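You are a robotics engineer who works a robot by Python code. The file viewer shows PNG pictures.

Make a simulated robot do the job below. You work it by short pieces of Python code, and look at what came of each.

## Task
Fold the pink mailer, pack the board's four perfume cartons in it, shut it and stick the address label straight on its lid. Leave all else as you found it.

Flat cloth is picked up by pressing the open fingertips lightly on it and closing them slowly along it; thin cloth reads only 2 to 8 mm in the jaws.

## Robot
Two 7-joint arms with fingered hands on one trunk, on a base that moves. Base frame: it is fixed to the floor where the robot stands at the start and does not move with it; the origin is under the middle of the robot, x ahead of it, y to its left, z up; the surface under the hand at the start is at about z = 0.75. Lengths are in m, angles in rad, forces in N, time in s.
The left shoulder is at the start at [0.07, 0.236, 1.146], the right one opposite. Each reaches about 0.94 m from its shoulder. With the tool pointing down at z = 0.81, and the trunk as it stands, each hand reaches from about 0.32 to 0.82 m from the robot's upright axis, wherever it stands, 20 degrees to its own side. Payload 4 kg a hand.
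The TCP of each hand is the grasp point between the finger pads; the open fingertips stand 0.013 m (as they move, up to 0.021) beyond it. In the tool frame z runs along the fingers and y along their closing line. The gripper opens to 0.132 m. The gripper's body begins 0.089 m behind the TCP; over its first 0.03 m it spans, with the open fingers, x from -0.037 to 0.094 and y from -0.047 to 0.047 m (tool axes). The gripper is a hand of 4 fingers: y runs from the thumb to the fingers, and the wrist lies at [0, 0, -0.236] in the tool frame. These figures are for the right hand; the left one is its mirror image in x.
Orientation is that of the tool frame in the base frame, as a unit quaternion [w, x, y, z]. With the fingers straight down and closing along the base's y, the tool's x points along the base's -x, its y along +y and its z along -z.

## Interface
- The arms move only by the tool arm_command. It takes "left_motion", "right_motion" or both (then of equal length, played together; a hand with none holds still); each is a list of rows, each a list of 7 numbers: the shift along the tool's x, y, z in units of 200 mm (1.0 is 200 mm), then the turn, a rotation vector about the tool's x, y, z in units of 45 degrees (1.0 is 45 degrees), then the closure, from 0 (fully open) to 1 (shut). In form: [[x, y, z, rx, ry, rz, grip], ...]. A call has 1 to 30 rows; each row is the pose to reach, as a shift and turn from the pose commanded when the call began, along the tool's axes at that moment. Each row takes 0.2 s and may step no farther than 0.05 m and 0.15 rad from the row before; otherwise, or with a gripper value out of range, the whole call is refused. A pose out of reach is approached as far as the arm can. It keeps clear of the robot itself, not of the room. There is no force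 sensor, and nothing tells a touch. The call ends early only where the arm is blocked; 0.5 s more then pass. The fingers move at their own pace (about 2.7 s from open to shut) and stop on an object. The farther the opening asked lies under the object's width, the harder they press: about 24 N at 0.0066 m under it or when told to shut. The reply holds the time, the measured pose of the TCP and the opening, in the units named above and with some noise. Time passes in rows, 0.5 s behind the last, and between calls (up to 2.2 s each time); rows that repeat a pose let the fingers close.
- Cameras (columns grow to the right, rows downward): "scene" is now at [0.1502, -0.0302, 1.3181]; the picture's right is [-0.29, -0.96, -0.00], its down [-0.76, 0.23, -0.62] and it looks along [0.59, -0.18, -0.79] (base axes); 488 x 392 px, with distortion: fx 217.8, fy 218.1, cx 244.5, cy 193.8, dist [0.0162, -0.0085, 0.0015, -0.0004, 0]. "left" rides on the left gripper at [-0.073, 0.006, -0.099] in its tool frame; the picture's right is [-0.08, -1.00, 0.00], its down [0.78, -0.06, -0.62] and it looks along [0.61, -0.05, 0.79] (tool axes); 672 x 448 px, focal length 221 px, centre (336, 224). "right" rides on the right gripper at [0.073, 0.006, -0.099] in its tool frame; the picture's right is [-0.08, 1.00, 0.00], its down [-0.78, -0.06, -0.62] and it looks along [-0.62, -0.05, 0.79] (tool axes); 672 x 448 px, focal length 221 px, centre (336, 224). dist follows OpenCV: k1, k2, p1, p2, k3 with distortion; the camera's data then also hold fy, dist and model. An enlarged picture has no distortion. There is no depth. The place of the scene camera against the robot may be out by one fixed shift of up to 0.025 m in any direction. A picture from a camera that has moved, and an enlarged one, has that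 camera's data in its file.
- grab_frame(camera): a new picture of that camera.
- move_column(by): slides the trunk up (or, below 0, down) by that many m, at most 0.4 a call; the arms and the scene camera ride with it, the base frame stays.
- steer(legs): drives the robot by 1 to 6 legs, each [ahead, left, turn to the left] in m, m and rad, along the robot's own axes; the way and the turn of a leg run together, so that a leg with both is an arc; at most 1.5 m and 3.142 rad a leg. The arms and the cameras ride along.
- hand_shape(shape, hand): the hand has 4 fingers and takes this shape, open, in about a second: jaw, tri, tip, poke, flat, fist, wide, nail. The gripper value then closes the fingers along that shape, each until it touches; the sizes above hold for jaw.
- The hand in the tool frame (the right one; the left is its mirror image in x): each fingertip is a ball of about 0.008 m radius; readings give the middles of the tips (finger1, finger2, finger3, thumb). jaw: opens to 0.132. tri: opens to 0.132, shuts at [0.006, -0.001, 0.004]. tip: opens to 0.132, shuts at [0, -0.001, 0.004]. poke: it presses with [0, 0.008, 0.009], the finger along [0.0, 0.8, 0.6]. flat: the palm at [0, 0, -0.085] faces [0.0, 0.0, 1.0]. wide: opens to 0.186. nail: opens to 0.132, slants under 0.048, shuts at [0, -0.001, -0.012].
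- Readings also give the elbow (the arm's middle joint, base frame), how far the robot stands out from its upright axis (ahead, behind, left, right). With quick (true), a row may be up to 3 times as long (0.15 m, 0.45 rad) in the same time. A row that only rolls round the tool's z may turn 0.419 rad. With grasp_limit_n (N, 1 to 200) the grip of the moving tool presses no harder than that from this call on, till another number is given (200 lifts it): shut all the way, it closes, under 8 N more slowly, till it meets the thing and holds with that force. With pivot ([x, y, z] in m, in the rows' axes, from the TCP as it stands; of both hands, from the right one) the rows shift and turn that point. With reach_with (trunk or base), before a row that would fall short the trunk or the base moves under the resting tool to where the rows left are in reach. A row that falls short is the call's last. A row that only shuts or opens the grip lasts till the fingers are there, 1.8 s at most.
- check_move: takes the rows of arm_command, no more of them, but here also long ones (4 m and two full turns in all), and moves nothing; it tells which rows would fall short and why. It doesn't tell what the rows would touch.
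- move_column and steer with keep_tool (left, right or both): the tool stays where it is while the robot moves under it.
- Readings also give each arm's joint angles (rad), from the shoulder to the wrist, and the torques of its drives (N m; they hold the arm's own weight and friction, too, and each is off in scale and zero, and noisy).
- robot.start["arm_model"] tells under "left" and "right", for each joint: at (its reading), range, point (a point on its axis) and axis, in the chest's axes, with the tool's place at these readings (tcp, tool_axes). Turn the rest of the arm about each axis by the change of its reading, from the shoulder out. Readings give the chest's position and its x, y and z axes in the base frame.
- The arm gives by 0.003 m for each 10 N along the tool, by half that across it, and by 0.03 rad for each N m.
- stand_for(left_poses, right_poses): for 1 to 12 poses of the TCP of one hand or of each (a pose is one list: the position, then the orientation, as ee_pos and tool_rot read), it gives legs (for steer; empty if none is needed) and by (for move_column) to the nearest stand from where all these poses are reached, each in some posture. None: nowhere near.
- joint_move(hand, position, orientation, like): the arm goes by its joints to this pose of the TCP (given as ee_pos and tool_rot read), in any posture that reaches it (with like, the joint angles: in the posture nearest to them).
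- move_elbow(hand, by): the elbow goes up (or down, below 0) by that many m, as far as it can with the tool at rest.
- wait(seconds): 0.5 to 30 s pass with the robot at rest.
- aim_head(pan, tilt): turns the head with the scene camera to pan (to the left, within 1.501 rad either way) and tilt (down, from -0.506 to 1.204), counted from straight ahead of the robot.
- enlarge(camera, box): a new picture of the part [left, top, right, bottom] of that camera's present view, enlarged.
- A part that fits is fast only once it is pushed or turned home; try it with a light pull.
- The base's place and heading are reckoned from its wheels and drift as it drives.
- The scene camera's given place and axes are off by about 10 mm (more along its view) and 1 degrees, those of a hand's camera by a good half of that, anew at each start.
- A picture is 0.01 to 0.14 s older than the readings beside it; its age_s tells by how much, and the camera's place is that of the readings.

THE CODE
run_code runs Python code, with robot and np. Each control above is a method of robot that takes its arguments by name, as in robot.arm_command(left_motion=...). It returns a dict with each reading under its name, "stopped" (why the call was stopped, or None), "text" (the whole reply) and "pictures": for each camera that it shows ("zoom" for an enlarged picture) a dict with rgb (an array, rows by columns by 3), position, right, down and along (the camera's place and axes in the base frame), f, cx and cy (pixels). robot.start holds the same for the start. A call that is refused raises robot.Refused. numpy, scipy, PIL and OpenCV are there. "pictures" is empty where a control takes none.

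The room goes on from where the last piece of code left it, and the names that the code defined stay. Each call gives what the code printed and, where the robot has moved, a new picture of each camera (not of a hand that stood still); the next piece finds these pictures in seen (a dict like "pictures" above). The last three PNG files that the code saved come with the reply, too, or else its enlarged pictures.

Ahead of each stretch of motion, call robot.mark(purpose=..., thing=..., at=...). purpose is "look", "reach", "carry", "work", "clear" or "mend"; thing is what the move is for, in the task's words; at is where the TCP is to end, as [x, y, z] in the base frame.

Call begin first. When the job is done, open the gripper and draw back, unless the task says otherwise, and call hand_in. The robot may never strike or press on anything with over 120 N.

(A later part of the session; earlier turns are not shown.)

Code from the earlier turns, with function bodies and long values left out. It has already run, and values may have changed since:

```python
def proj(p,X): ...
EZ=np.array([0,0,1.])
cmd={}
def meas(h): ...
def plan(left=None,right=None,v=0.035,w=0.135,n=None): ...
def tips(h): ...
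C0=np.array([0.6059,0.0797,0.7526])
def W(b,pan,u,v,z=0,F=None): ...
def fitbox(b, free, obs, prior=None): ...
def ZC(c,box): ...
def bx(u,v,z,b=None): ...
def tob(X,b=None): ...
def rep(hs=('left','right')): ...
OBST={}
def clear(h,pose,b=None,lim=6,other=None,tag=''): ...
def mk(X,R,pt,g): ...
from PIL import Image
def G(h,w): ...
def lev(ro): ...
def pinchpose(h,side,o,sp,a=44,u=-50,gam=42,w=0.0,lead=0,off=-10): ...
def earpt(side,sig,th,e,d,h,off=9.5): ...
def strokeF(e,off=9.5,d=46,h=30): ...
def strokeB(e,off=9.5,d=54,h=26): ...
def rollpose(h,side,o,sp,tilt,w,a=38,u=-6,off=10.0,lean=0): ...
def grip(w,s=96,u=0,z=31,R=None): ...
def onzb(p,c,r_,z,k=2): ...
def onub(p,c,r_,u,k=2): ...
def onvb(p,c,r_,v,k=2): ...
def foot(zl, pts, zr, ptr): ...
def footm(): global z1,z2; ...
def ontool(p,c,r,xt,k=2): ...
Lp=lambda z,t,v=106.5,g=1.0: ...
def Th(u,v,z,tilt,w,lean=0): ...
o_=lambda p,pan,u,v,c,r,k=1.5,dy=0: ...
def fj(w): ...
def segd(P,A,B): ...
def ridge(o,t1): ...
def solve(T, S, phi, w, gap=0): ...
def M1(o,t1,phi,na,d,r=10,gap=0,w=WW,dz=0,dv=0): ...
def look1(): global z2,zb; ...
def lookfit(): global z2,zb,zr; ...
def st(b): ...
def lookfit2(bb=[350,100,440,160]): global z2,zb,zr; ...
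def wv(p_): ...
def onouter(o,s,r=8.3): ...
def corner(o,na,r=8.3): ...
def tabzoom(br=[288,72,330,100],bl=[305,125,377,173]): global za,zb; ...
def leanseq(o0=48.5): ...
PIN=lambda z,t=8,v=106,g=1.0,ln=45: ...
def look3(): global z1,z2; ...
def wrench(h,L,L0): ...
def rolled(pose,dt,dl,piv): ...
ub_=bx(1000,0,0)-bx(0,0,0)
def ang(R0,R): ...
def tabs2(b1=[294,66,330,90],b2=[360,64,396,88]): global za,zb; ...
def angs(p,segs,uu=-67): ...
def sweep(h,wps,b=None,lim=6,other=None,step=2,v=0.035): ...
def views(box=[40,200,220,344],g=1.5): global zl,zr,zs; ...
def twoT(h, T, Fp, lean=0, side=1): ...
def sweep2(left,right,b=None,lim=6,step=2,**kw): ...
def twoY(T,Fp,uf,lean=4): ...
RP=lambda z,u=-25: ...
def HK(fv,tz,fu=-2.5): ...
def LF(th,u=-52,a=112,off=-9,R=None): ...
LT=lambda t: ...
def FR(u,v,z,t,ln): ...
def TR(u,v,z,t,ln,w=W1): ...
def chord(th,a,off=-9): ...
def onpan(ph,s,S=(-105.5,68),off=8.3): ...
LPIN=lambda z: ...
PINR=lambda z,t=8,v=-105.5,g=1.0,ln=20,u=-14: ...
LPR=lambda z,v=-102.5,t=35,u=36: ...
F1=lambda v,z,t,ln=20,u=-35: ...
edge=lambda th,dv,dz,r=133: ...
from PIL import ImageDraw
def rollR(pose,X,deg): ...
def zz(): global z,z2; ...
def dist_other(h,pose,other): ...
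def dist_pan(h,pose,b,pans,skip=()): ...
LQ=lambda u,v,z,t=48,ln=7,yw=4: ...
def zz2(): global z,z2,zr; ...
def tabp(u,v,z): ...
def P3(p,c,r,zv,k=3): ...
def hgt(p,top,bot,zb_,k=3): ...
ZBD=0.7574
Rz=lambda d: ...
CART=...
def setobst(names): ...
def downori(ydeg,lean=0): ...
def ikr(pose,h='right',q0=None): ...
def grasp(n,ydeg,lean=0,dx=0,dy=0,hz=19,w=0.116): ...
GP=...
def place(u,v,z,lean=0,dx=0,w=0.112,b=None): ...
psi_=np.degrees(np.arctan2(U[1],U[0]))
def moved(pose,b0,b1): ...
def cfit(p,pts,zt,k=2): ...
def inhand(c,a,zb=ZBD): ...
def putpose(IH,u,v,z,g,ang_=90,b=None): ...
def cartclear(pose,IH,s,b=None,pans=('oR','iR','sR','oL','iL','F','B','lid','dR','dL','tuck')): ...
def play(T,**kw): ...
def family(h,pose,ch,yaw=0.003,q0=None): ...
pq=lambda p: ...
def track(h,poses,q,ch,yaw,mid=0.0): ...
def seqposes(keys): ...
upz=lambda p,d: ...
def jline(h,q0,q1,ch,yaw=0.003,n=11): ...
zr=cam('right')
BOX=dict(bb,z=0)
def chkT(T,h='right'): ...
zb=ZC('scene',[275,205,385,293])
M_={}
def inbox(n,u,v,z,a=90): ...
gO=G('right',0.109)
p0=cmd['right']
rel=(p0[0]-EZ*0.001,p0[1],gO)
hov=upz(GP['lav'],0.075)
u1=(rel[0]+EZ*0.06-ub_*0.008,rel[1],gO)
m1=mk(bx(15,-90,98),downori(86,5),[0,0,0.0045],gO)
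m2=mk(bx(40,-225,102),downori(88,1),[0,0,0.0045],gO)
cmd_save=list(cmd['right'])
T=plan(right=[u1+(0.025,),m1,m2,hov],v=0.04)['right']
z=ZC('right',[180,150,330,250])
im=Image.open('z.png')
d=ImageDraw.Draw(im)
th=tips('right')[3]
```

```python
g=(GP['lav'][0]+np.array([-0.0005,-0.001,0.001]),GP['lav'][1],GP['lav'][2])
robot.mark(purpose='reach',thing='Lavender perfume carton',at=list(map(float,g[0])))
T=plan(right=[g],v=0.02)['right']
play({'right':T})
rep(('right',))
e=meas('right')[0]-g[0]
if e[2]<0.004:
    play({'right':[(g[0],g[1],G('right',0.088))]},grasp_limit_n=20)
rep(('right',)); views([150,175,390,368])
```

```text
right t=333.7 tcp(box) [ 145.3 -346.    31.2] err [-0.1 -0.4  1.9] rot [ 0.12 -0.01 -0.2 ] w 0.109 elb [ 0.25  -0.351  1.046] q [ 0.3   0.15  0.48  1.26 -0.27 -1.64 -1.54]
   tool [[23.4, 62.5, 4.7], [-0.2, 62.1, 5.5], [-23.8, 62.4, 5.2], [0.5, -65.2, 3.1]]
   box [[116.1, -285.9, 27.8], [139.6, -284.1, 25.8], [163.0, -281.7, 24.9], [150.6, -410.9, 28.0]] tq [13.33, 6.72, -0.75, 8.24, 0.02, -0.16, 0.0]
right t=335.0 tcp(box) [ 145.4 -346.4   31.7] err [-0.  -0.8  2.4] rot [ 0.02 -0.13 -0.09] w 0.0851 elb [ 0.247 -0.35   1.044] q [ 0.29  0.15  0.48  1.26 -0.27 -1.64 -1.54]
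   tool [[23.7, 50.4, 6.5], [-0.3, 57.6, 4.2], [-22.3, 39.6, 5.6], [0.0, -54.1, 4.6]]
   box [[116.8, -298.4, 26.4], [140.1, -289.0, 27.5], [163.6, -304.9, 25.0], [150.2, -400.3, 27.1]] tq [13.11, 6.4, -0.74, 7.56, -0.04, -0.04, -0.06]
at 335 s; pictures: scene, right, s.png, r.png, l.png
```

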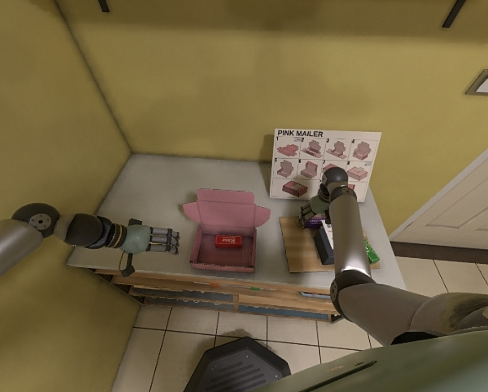

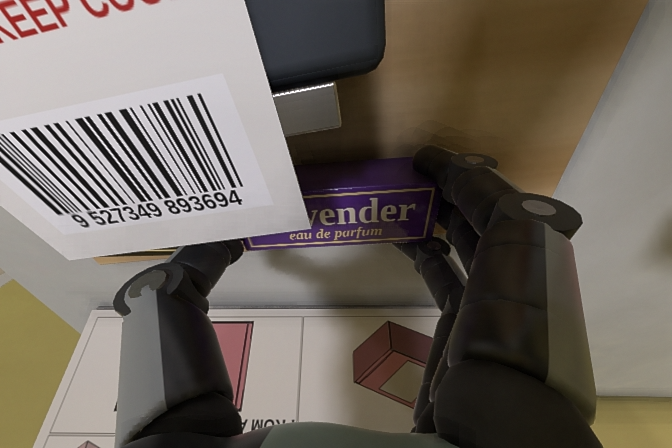

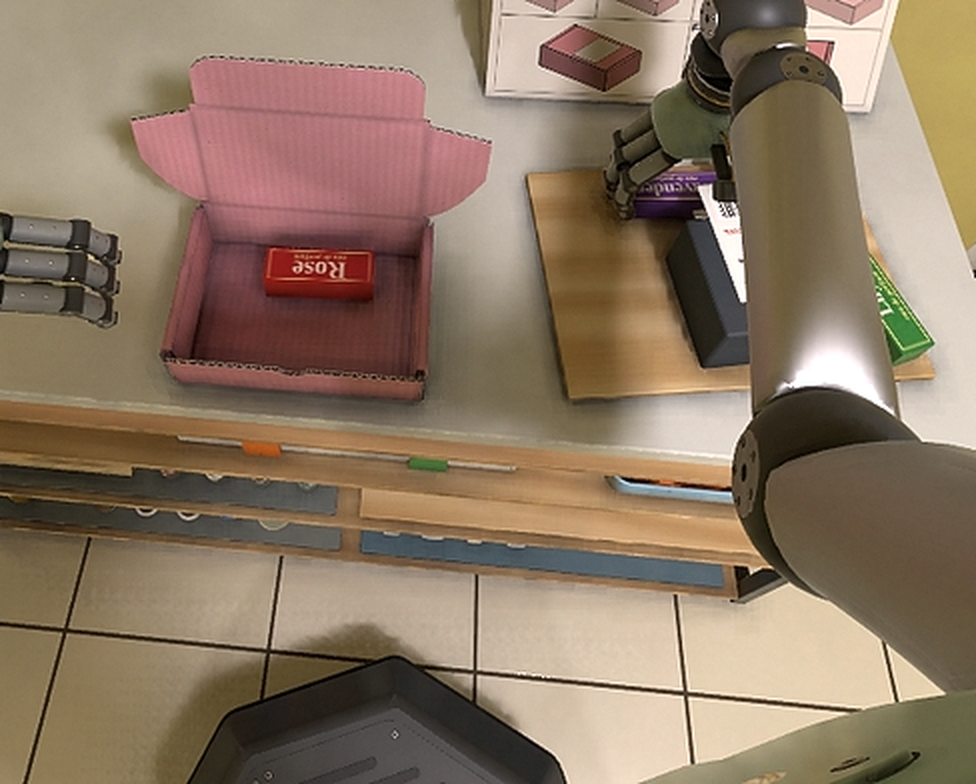

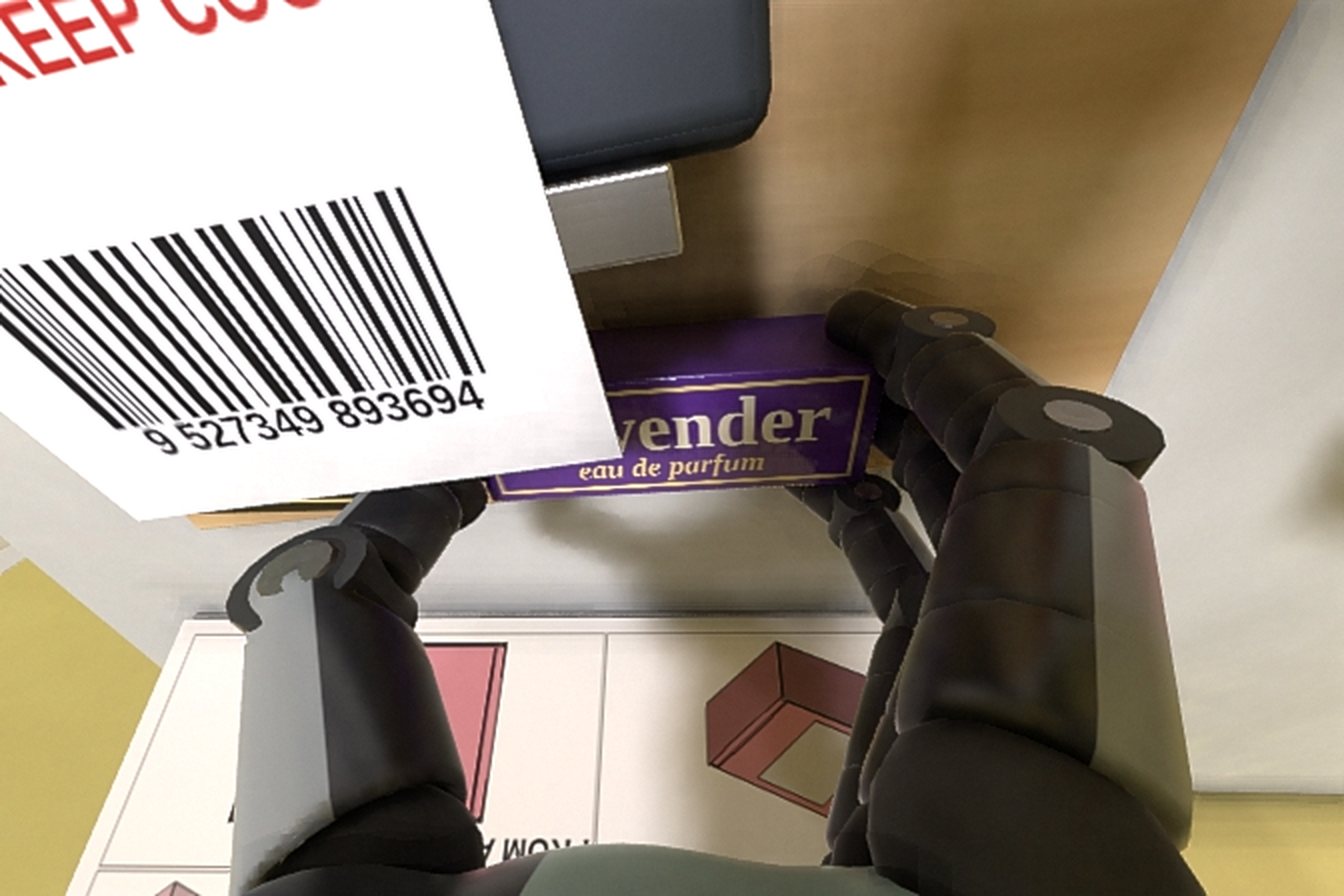

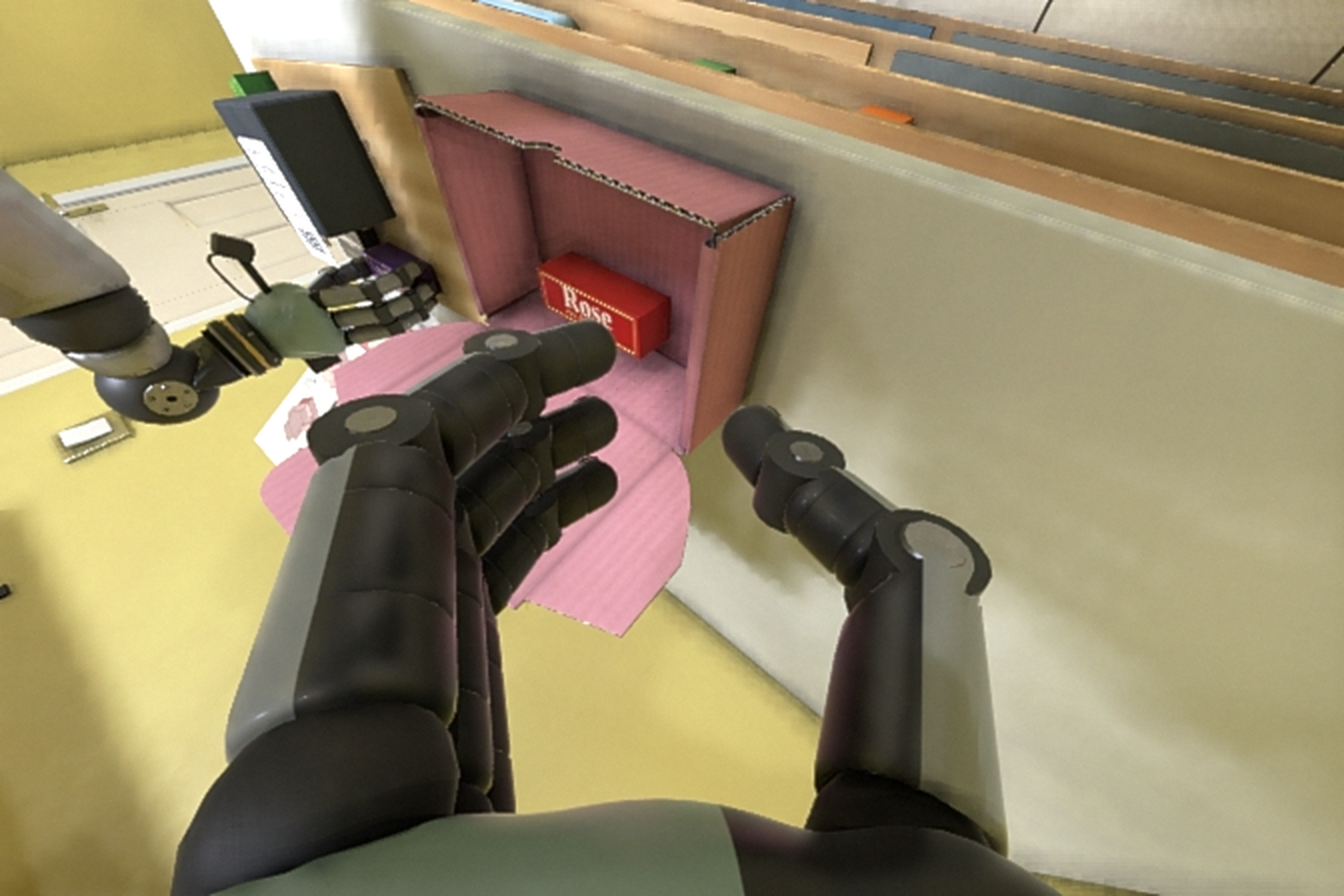

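```python
X=np.array([P3(zr,c,r,0.7904,2) for c,r in [(884,366),(862,482),(490,503)]]); print(np.round(X,4))
d=X[1]-X[2]; a_=np.degrees(np.arctan2(d[1],d[0])); c_=(X[0]+X[2])[:2]/2; print(c_,a_)
z=ZC('scene',[180,215,270,287]); Image.fromarray(np.clip(z['rgb']*1.6,0,255).astype(np.uint8)).resize((1464,1176),Image.LANCZOS).save('z.png')
```

```text
[[ 0.5732 -0.3618  0.7904]
 [ 0.6073 -0.3612  0.7904]
 [ 0.6072 -0.4645  0.7904]]
[ 0.59015653 -0.41314588] 89.92620173656061
at 335 s; pictures: z.png
```

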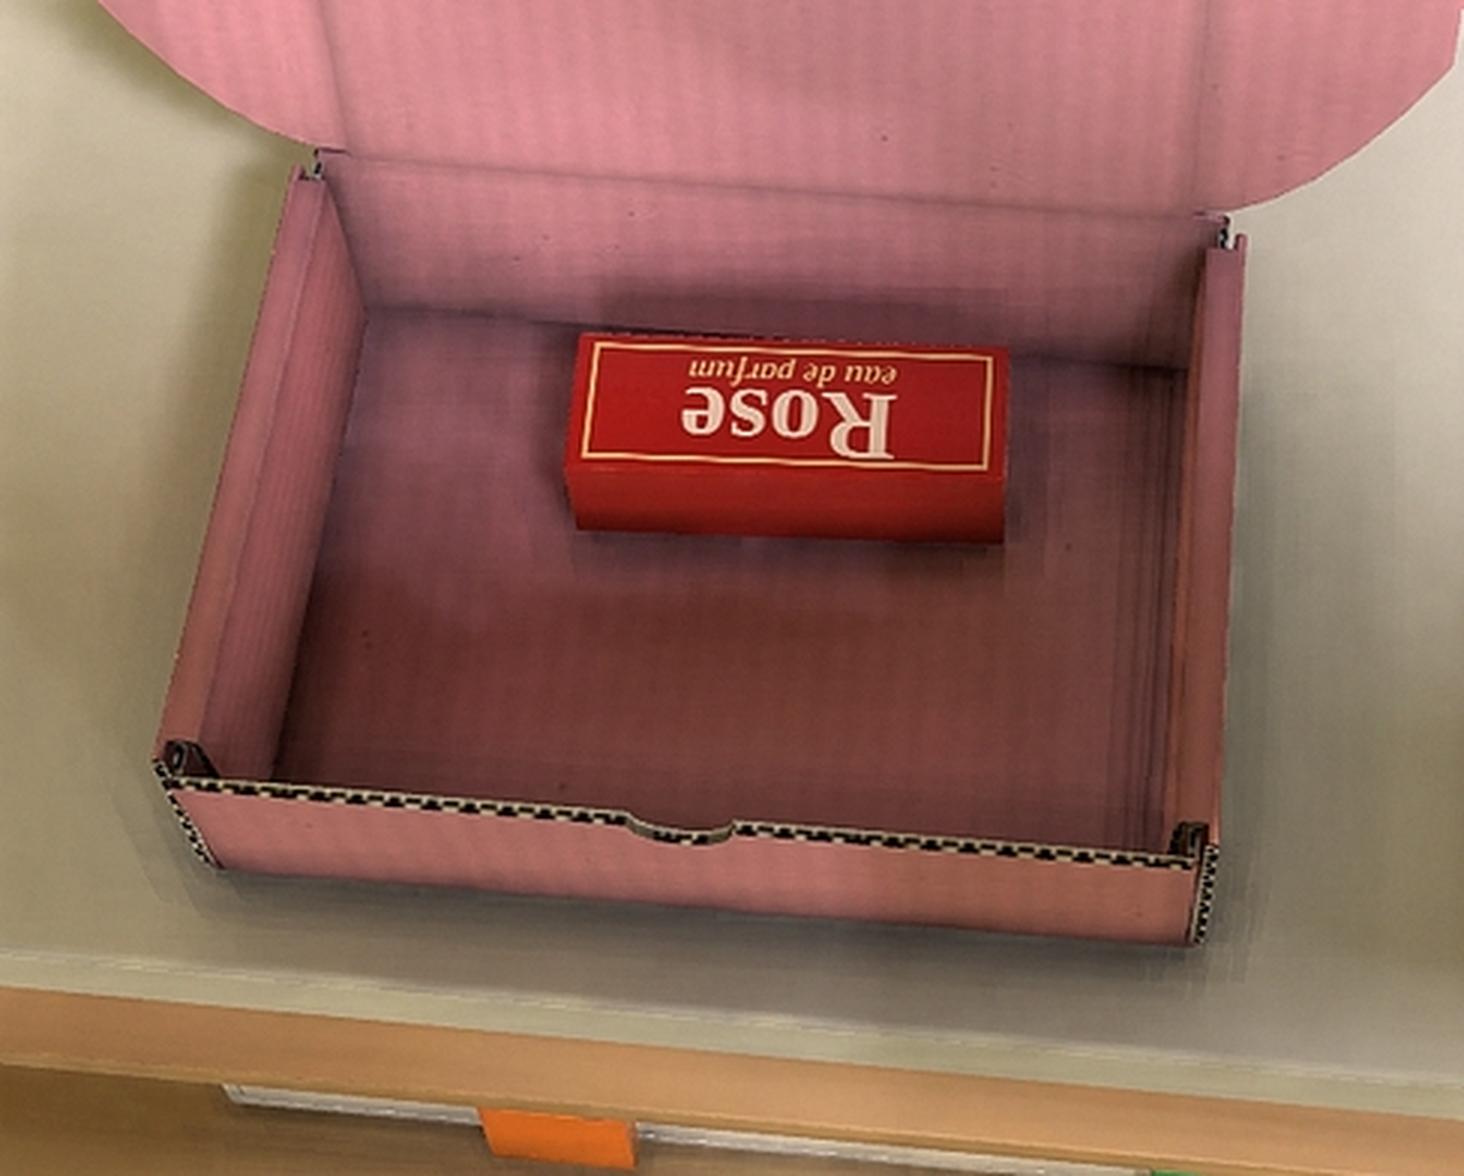

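```python
obs=[o_(z,'base',-69,108,213,867,3),o_(z,'base',-69,-108,1199,945,3),o_(z,'F',-132,105.3,168,785,3),o_(z,'F',-132,-105.3,1197,865,3),o_(z,'lid',131.5,97.5,347,152,3),o_(z,'lid',131.5,-97.5,1196,214,3),o_(z,'oL',70.5,172.2,297,167,3),o_(z,'oR',70.5,-172.2,1242,235,3),o_(z,'oL',-70.5,172.2,157,762,3),o_(z,'oR',-70.5,-172.2,1213,848,3)]
bS=fitbox(BOX,['u','v','yaw','B','F','oL','oR'],obs,{'F':0.1,'B':0.1,'oL':0.1,'oR':0.1})
Xr=np.array([tob(P3(z,c,r,C0[2]+0.034),bS) for c,r in [(578,333),(1009,347),(1006,477),(565,462)]]); print(np.round(Xr,1),Xr.mean(0))
print({k:BOX[k] for k in('u','v','yaw')})
```

```text
{'u': -109.4, 'v': -146.6, 'yaw': 1.1, 'B': 82.5, 'F': 84.7, 'oL': 88.7, 'oR': 88.7} res [0.5 1.1 0.7 0.5 1.6 0.9 0.1 0.2 0.8 0.3]
[[ 48.8  42.8  34. ]
 [ 53.3 -57.1  34. ]
 [ 20.9 -59.1  34. ]
 [ 16.4  40.7  34. ]] [34.85044003 -8.16800263 34.        ]
{'u': -111.7, 'v': -149.5, 'yaw': 1.3}
at 335 s; pictures: none, as the robot has not moved
```

```python
BOX=dict(BOX,u=-111.0,v=-147.5,yaw=1.2,B=83.2,F=84.5,oL=89,oR=89)
inbox('rose',34.9,-8.2,1,92.6); setobst(['rose','lily','samp'])
IH=inhand(c_+np.array([0,0.0015]),a_); gq=cmd['right'][2]; g=cmd['right']
a1=(g[0]+EZ*0.085+np.array([0.003,0.0,0]),g[1],gq)
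a2=putpose(IH,55,-235,88,gq,96); a2b=putpose(IH,8,-150,84,gq,93); a3=putpose(IH,-8,16,80,gq); a4=putpose(IH,-7,18,4,gq); a5=putpose(IH,0,12,3,gq); a6=putpose(IH,12,-3,3,gq); pl_=putpose(IH,12,-3,0.3,gq)
T=plan(right=[a1+(0.025,),a2,a2b,a3,a4+(0.022,)],v=0.04)['right']
for p in T: clear('right',p,BOX,8,tag=str(cartclear(p,IH,CART['lav']['s'])))
if chkT(T):
    robot.mark(purpose='carry',thing='Lavender perfume carton',at=list(map(float,pl_[0])))
    play({'right':T})
    rep(('right',)); views([150,175,390,368])
```

```text
(26.6, 'samp') [146, -347, 41] 
(10.7, 'label') [147, -347, 65] 
(14.3, 'label') [147, -347, 88] 
(8.1, 'label') [148, -347, 112] 
(5.7, 'label') [126, -321, 114] 
(6.6, 'bar') [102, -292, 115] 
(25.9, 'disp') [77, -263, 115] 
(35.7, 'dR') [54, -233, 115] 
(37.5, 'dR') [36, -200, 113] 
(21.0, 'oR') [17, -167, 112] 
(19.3, 'oR') [7, -132, 110] 
(18.4, 'iR') [3, -94, 109] 
(17.4, 'iR') [0, -56, 109] 
(40.2, 'iR') [-4, -19, 108] 
(38.7, 'iL') [-7, 13, 104] 
(23.3, 'rose') [-7, 14, 83] 
(7.3, 'rose') [-6, 15, 62] 
(6.9, 'rose') [-6, 15, 41] 
(6.8, 'rose') [-6, 15, 31] 
every row is in reach
right t=340.1 tcp(box) [-4.7 16.1 32.8] err [1.4 0.7 1.9] rot [ 0.1  -0.1  -0.02] w 0.0879 elb [ 0.189 -0.249  1.034] q [ 0.2  -0.11 -0.31  1.41 -0.13 -1.66 -0.76]
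   tool [[23.0, 49.1, 5.0], [-0.5, 55.1, 4.5], [-22.8, 49.9, 5.3], [0.0, -59.1, 2.9]]
   box [[-28.0, 65.1, 29.0], [-4.5, 71.2, 28.4], [17.7, 66.0, 26.5], [-4.6, -43.0, 29.8]] tq [13.12, -4.94, -0.78, 8.29, -0.14, -0.06, -0.04]
at 340 s; pictures: scene, right, s.png, r.png, l.png
```

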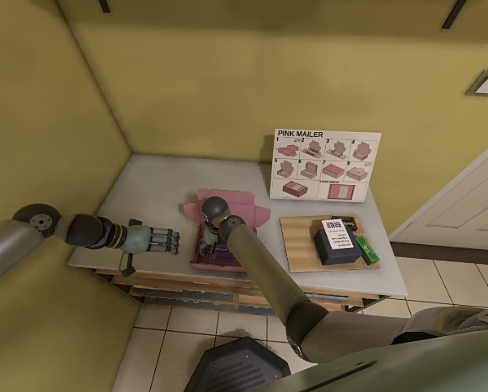

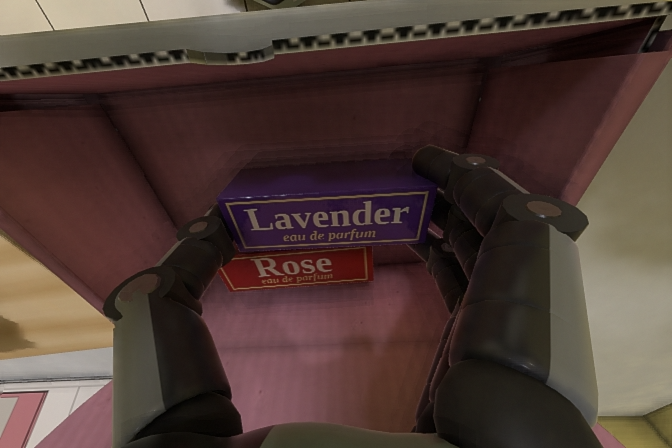

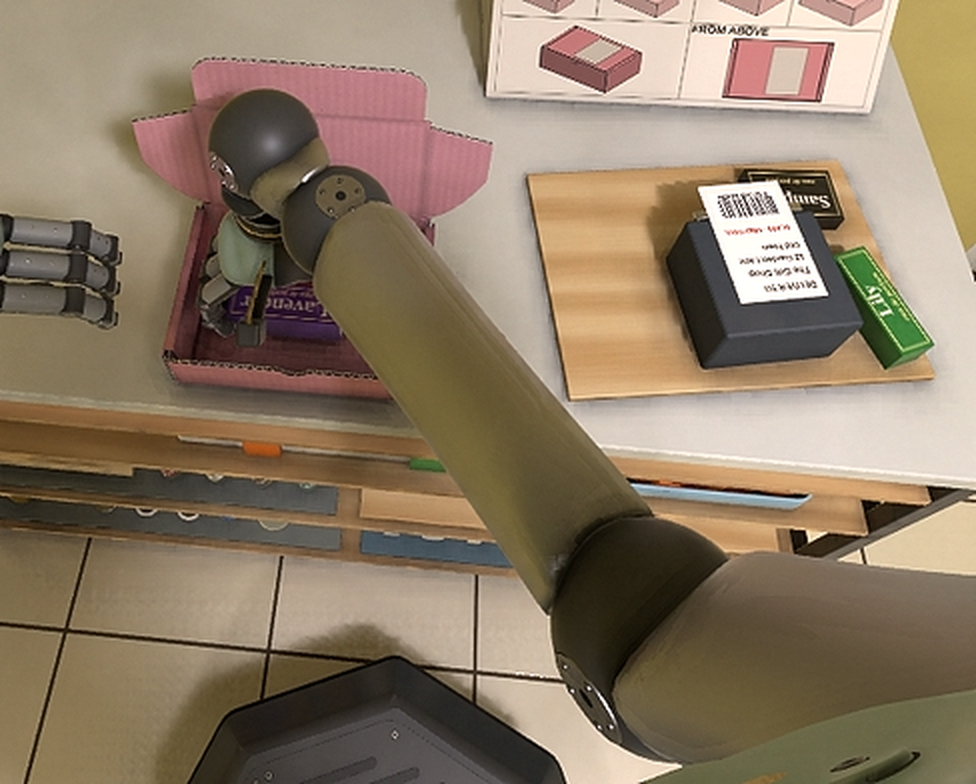

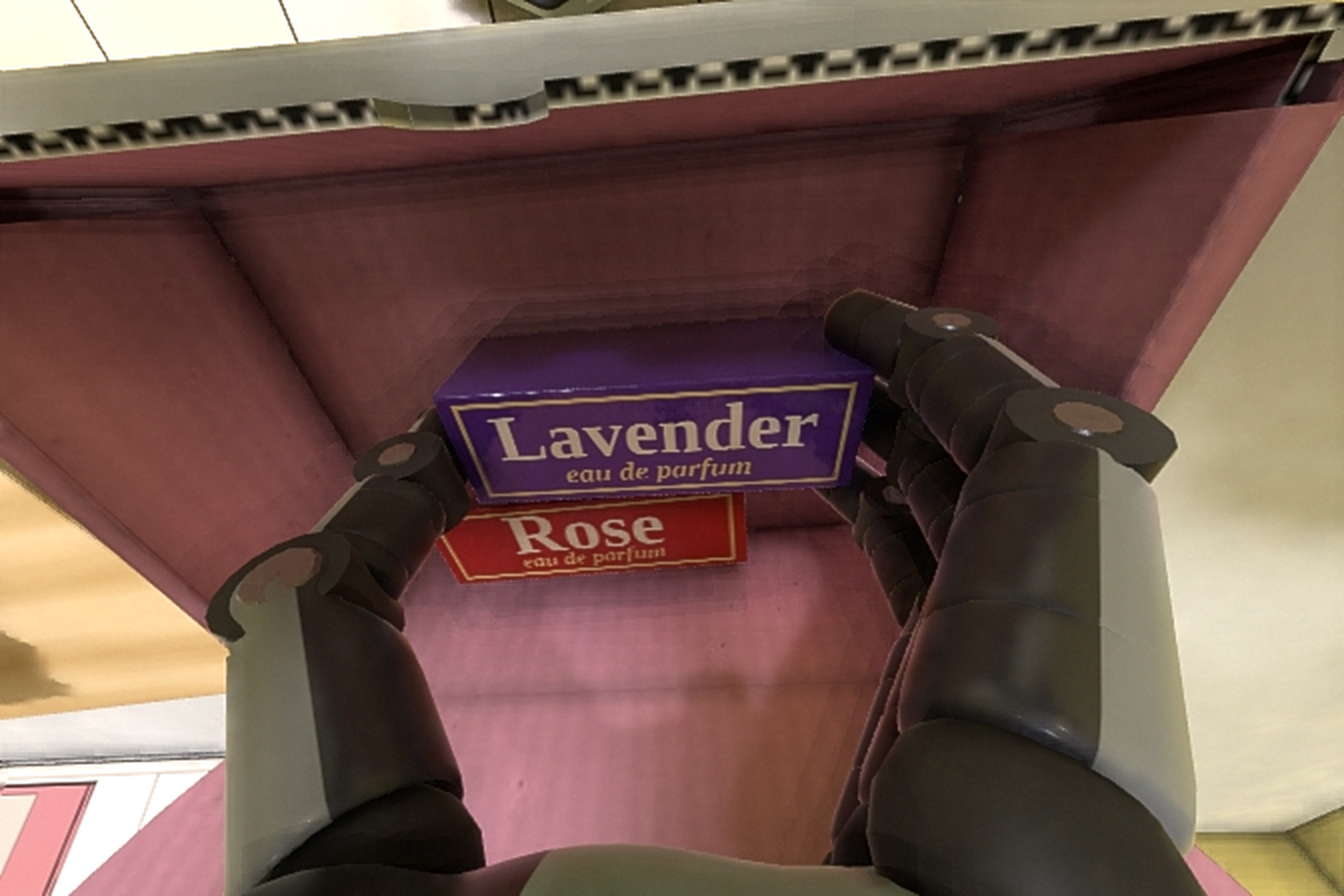

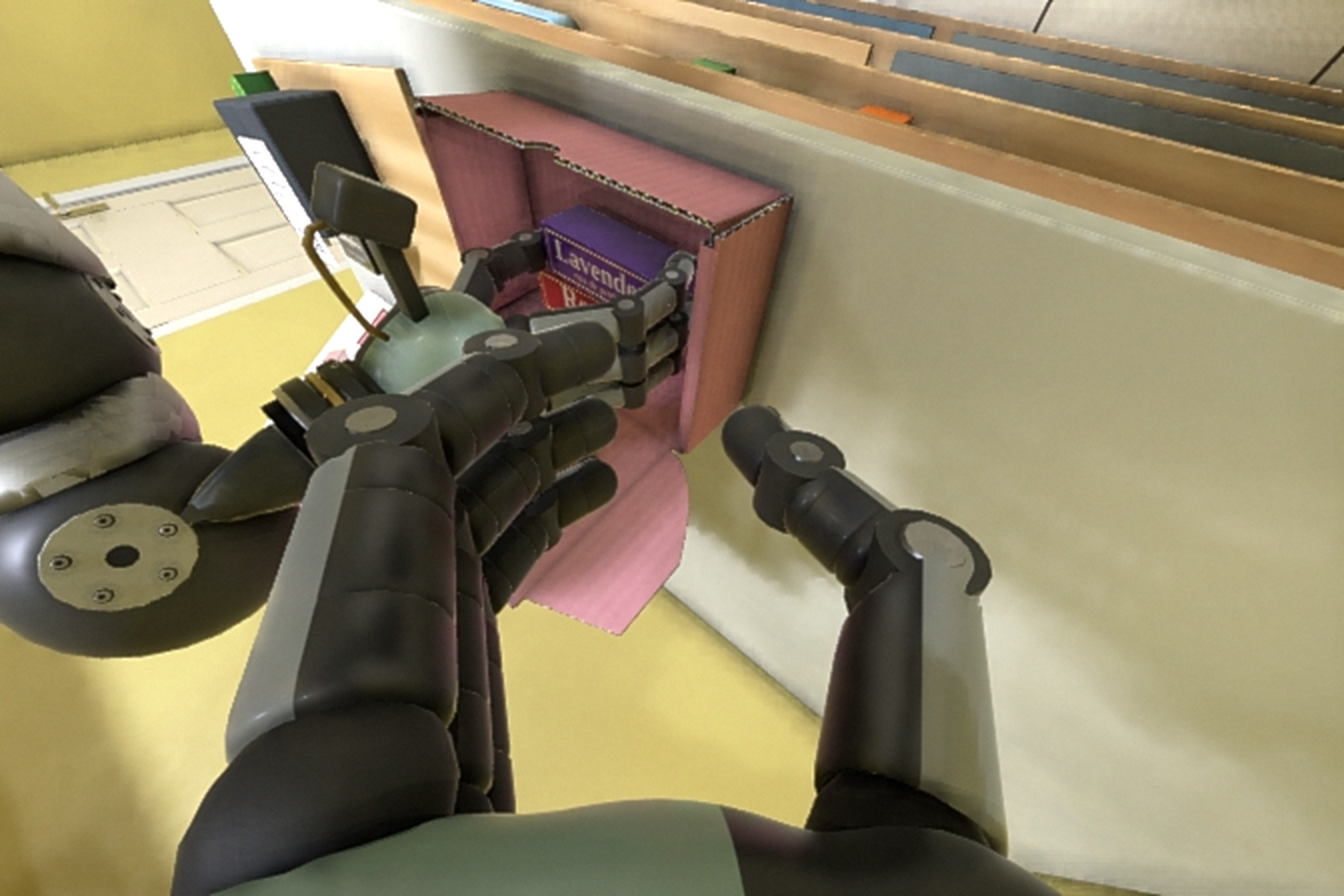

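```python
a5=putpose(IH,0,10,2,gq); a6=putpose(IH,12,6,2,gq); pl_=putpose(IH,11,6,-0.8,gq)
T=plan(right=[a5,a6,pl_],v=0.007)['right']
robot.mark(purpose='carry',thing='Lavender perfume carton',at=list(map(float,pl_[0])))
play({'right':T})
rep(('right',)); views([150,175,390,368])
```

```text
right t=341.4 tcp(box) [11.8  3.9 26.8] err [-0.1  0.6  0.7] rot [0.09 0.12 0.1 ] w 0.088 elb [ 0.198 -0.252  1.035] q [ 0.22 -0.1  -0.26  1.37 -0.15 -1.65 -0.79]
   tool [[23.0, 49.1, 5.0], [-0.5, 55.1, 4.5], [-22.8, 49.9, 5.3], [0.0, -59.1, 2.9]]
   box [[-11.6, 52.9, 23.1], [11.8, 59.0, 22.4], [34.1, 54.0, 20.4], [12.0, -55.2, 23.8]] tq [13.16, -4.15, -1.18, 8.41, -0.01, -0.01, -0.01]
at 341 s; pictures: scene, right, s.png, r.png, l.png
```

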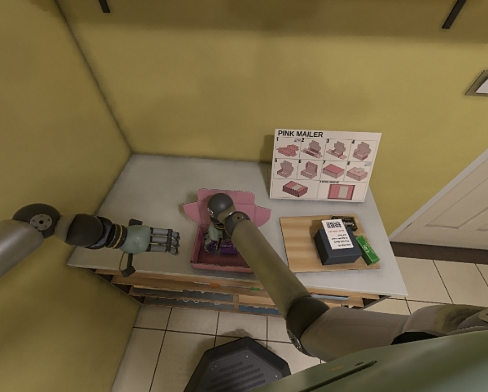

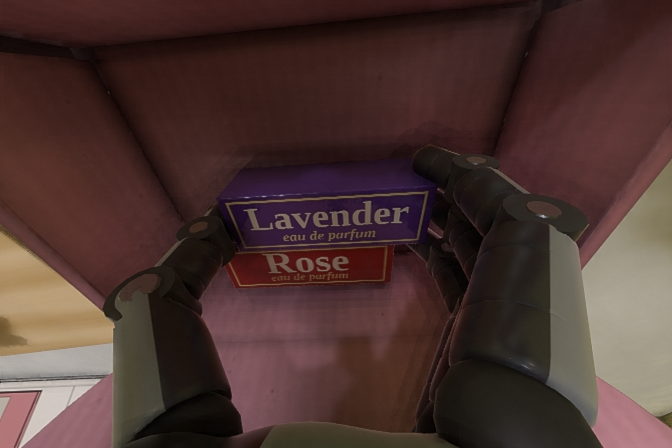

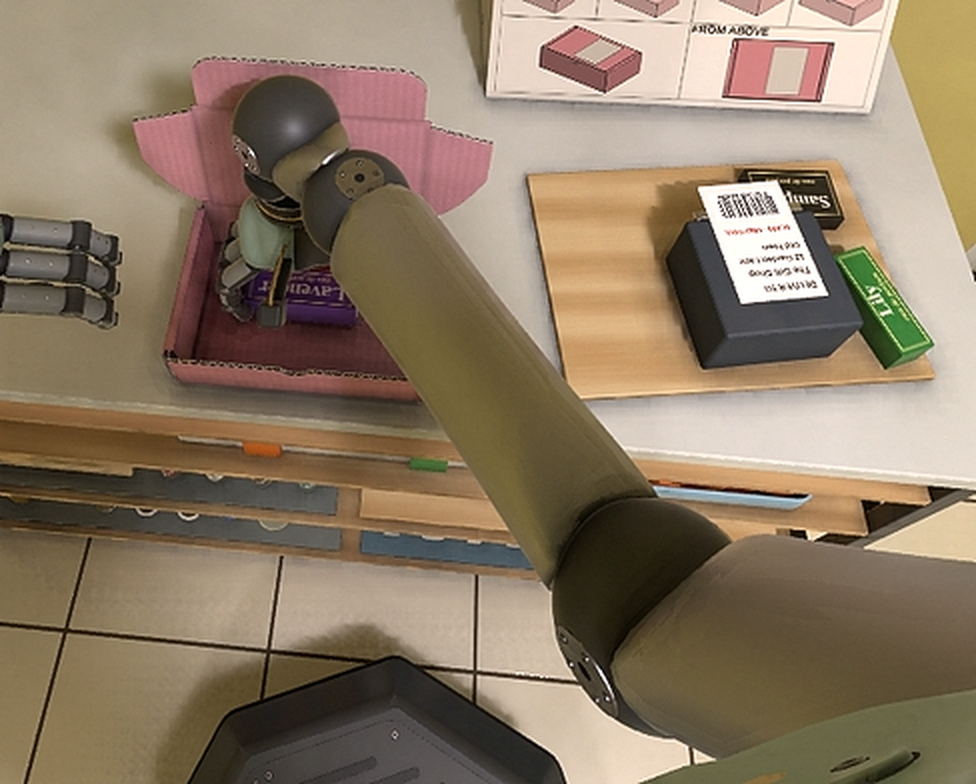

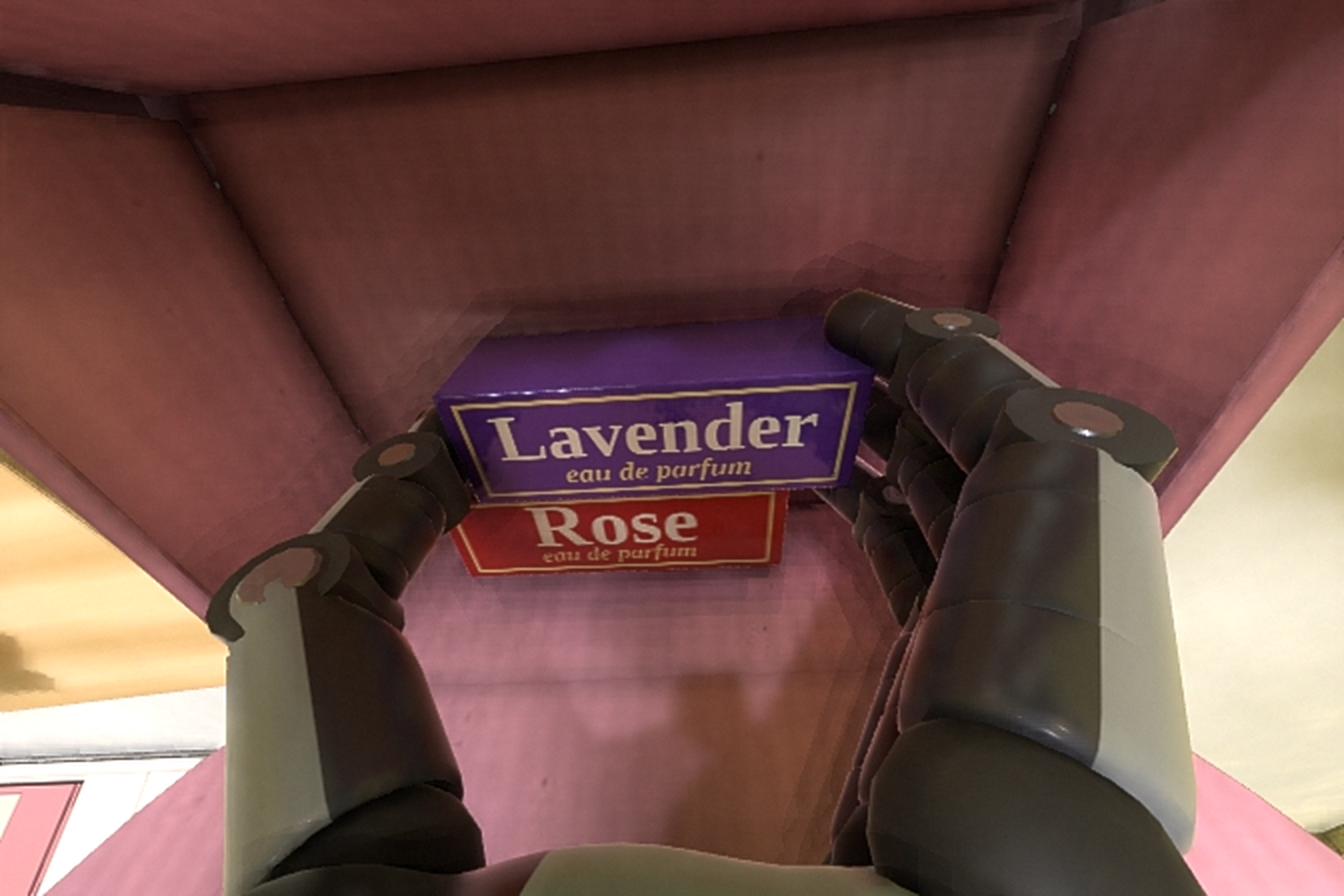

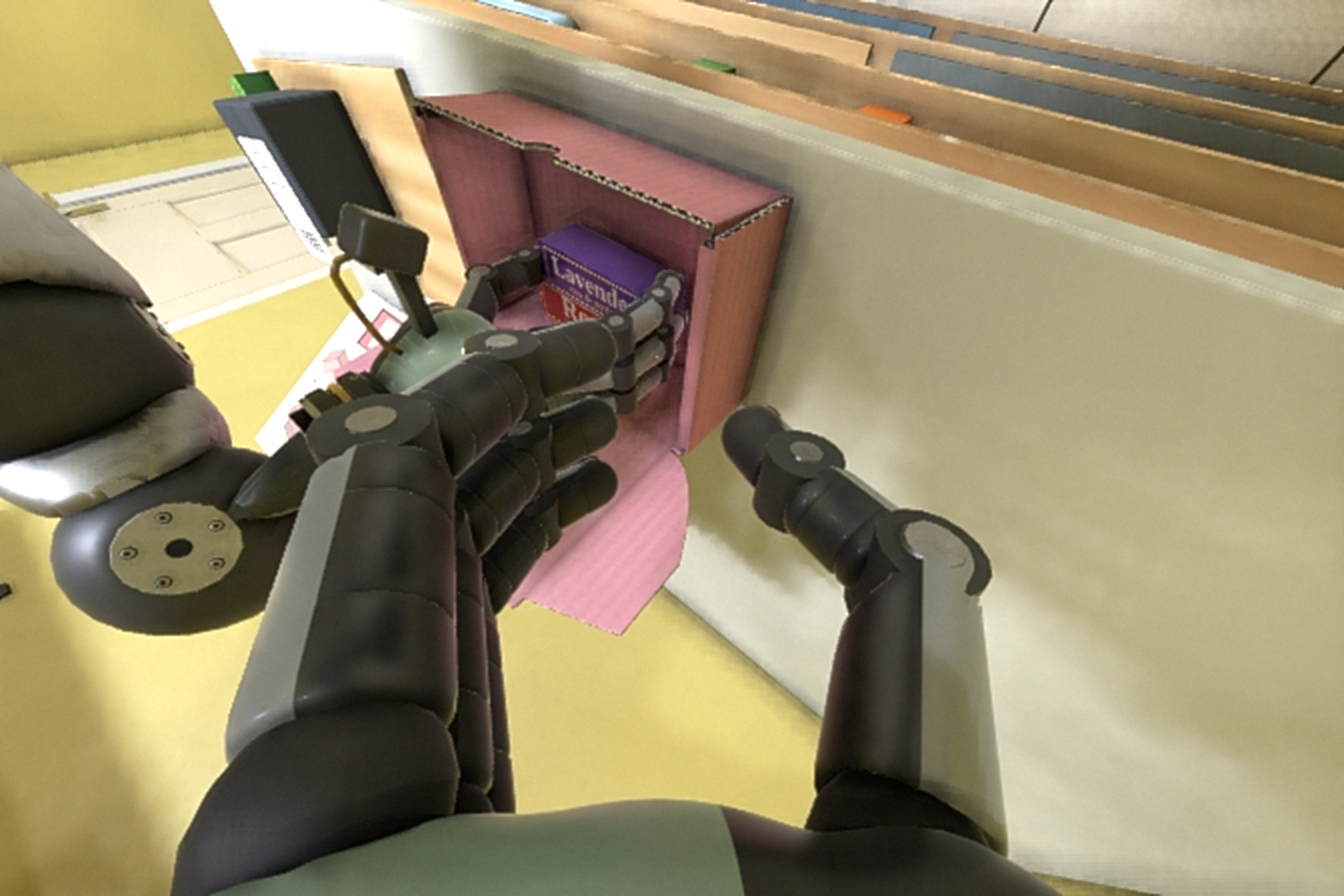

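```python
inbox('lav',10.5,3,1,90); inbox('rose',45,-12,1,90); setobst(list(CART))
gO=G('right',0.114)
p0=cmd['right']; rel=(p0[0]-EZ*0.0005,p0[1],gO)
GP['lily']=grasp('lily',16.1,-3,0,0,w=0.114)
hov=upz(GP['lily'],0.062)
u1=(rel[0]+EZ*0.06-ub_*0.004,rel[1],gO)
m1=mk(bx(0,-85,100),downori(72,0),[0,0,0.0045],gO); m2=mk(np.array([0.475,-0.40,0.868]),downori(38,-2),[0,0,0.0045],gO); m3=upz(GP['lily'],0.088); m3=(m3[0]+np.array([0,0.012,0]),m3[1],gO)
cmd_save=list(cmd['right']); cmd['right']=list(rel)
T=plan(right=[u1+(0.025,),m1,m2,m3,hov+(0.025,)],v=0.042)['right']; cmd['right']=cmd_save
import io,contextlib
def minclear(T,h='right',b=None,lim=10,ign=()):
    f=io.StringIO()
    with contextlib.redirect_stdout(f):
        for p in T: clear(h,p,b or BOX,lim)
    m=99; 
    for l in f.getvalue().strip().split('\n'):
        it=[x for x in l.split(']')[1].split() if not any(k in x for k in ign)]
        if it: print(l.split(']')[0]+']',' '.join(it)); m=min(m,min(int(x.split(':')[1]) for x in it))
    return m
m=minclear(T[1:]); print('min',m)
for dz in (0.04,0.02,0): clear('right',upz(GP['lily'],dz),BOX,14)
if m>=5 and chkT([rel]+T):
    robot.mark(purpose='clear',thing='Lavender perfume carton',at=list(map(float,u1[0])))
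    play({'right':[rel]+T[:3]})
    robot.mark(purpose='reach',thing='Lily perfume carton',at=list(map(float,GP['lily'][0])))
    play({'right':T[3:]})
    rep(('right',)); views([150,175,390,368])
```

```text
[42, -515, 90] f1T-disp:9
min 9
 [42, -515, 68] f1d-disp:8
 [42, -515, 48] f1d-disp:8 f1T-lily:10 f2T-lily:8 f3T-lily:9 thT-lily:9
 [42, -515, 28] f1d-disp:8 f1T-board:12 f2T-board:11 f3T-board:9 thT-board:11 f1T-lily:8 f2T-lily:7 f3T-lily:8 thd-lily:8 f3d-samp:11
every row is in reach
right t=347.7 tcp(box) [  43.1 -514.5   90.3] err [0.9 0.3 0. ] rot [-0.12 -0.05 -0.07] w 0.1144 elb [ 0.186 -0.375  1.032] q [ 0.11  0.14  0.84  1.62  0.17 -1.84 -1.03]
   tool [[23.2, 66.3, 5.1], [0.0, 64.6, 4.1], [-23.2, 65.6, 5.9], [0.1, -67.2, 3.0]]
   box [[96.3, -468.5, 86.4], [103.2, -490.8, 86.2], [112.6, -511.9, 83.2], [-19.5, -538.7, 87.3]] tq [7.7, 9.44, -0.31, 8.1, -0.01, -0.14, 0.02]
at 348 s; pictures: scene, right, s.png, r.png, l.png
```

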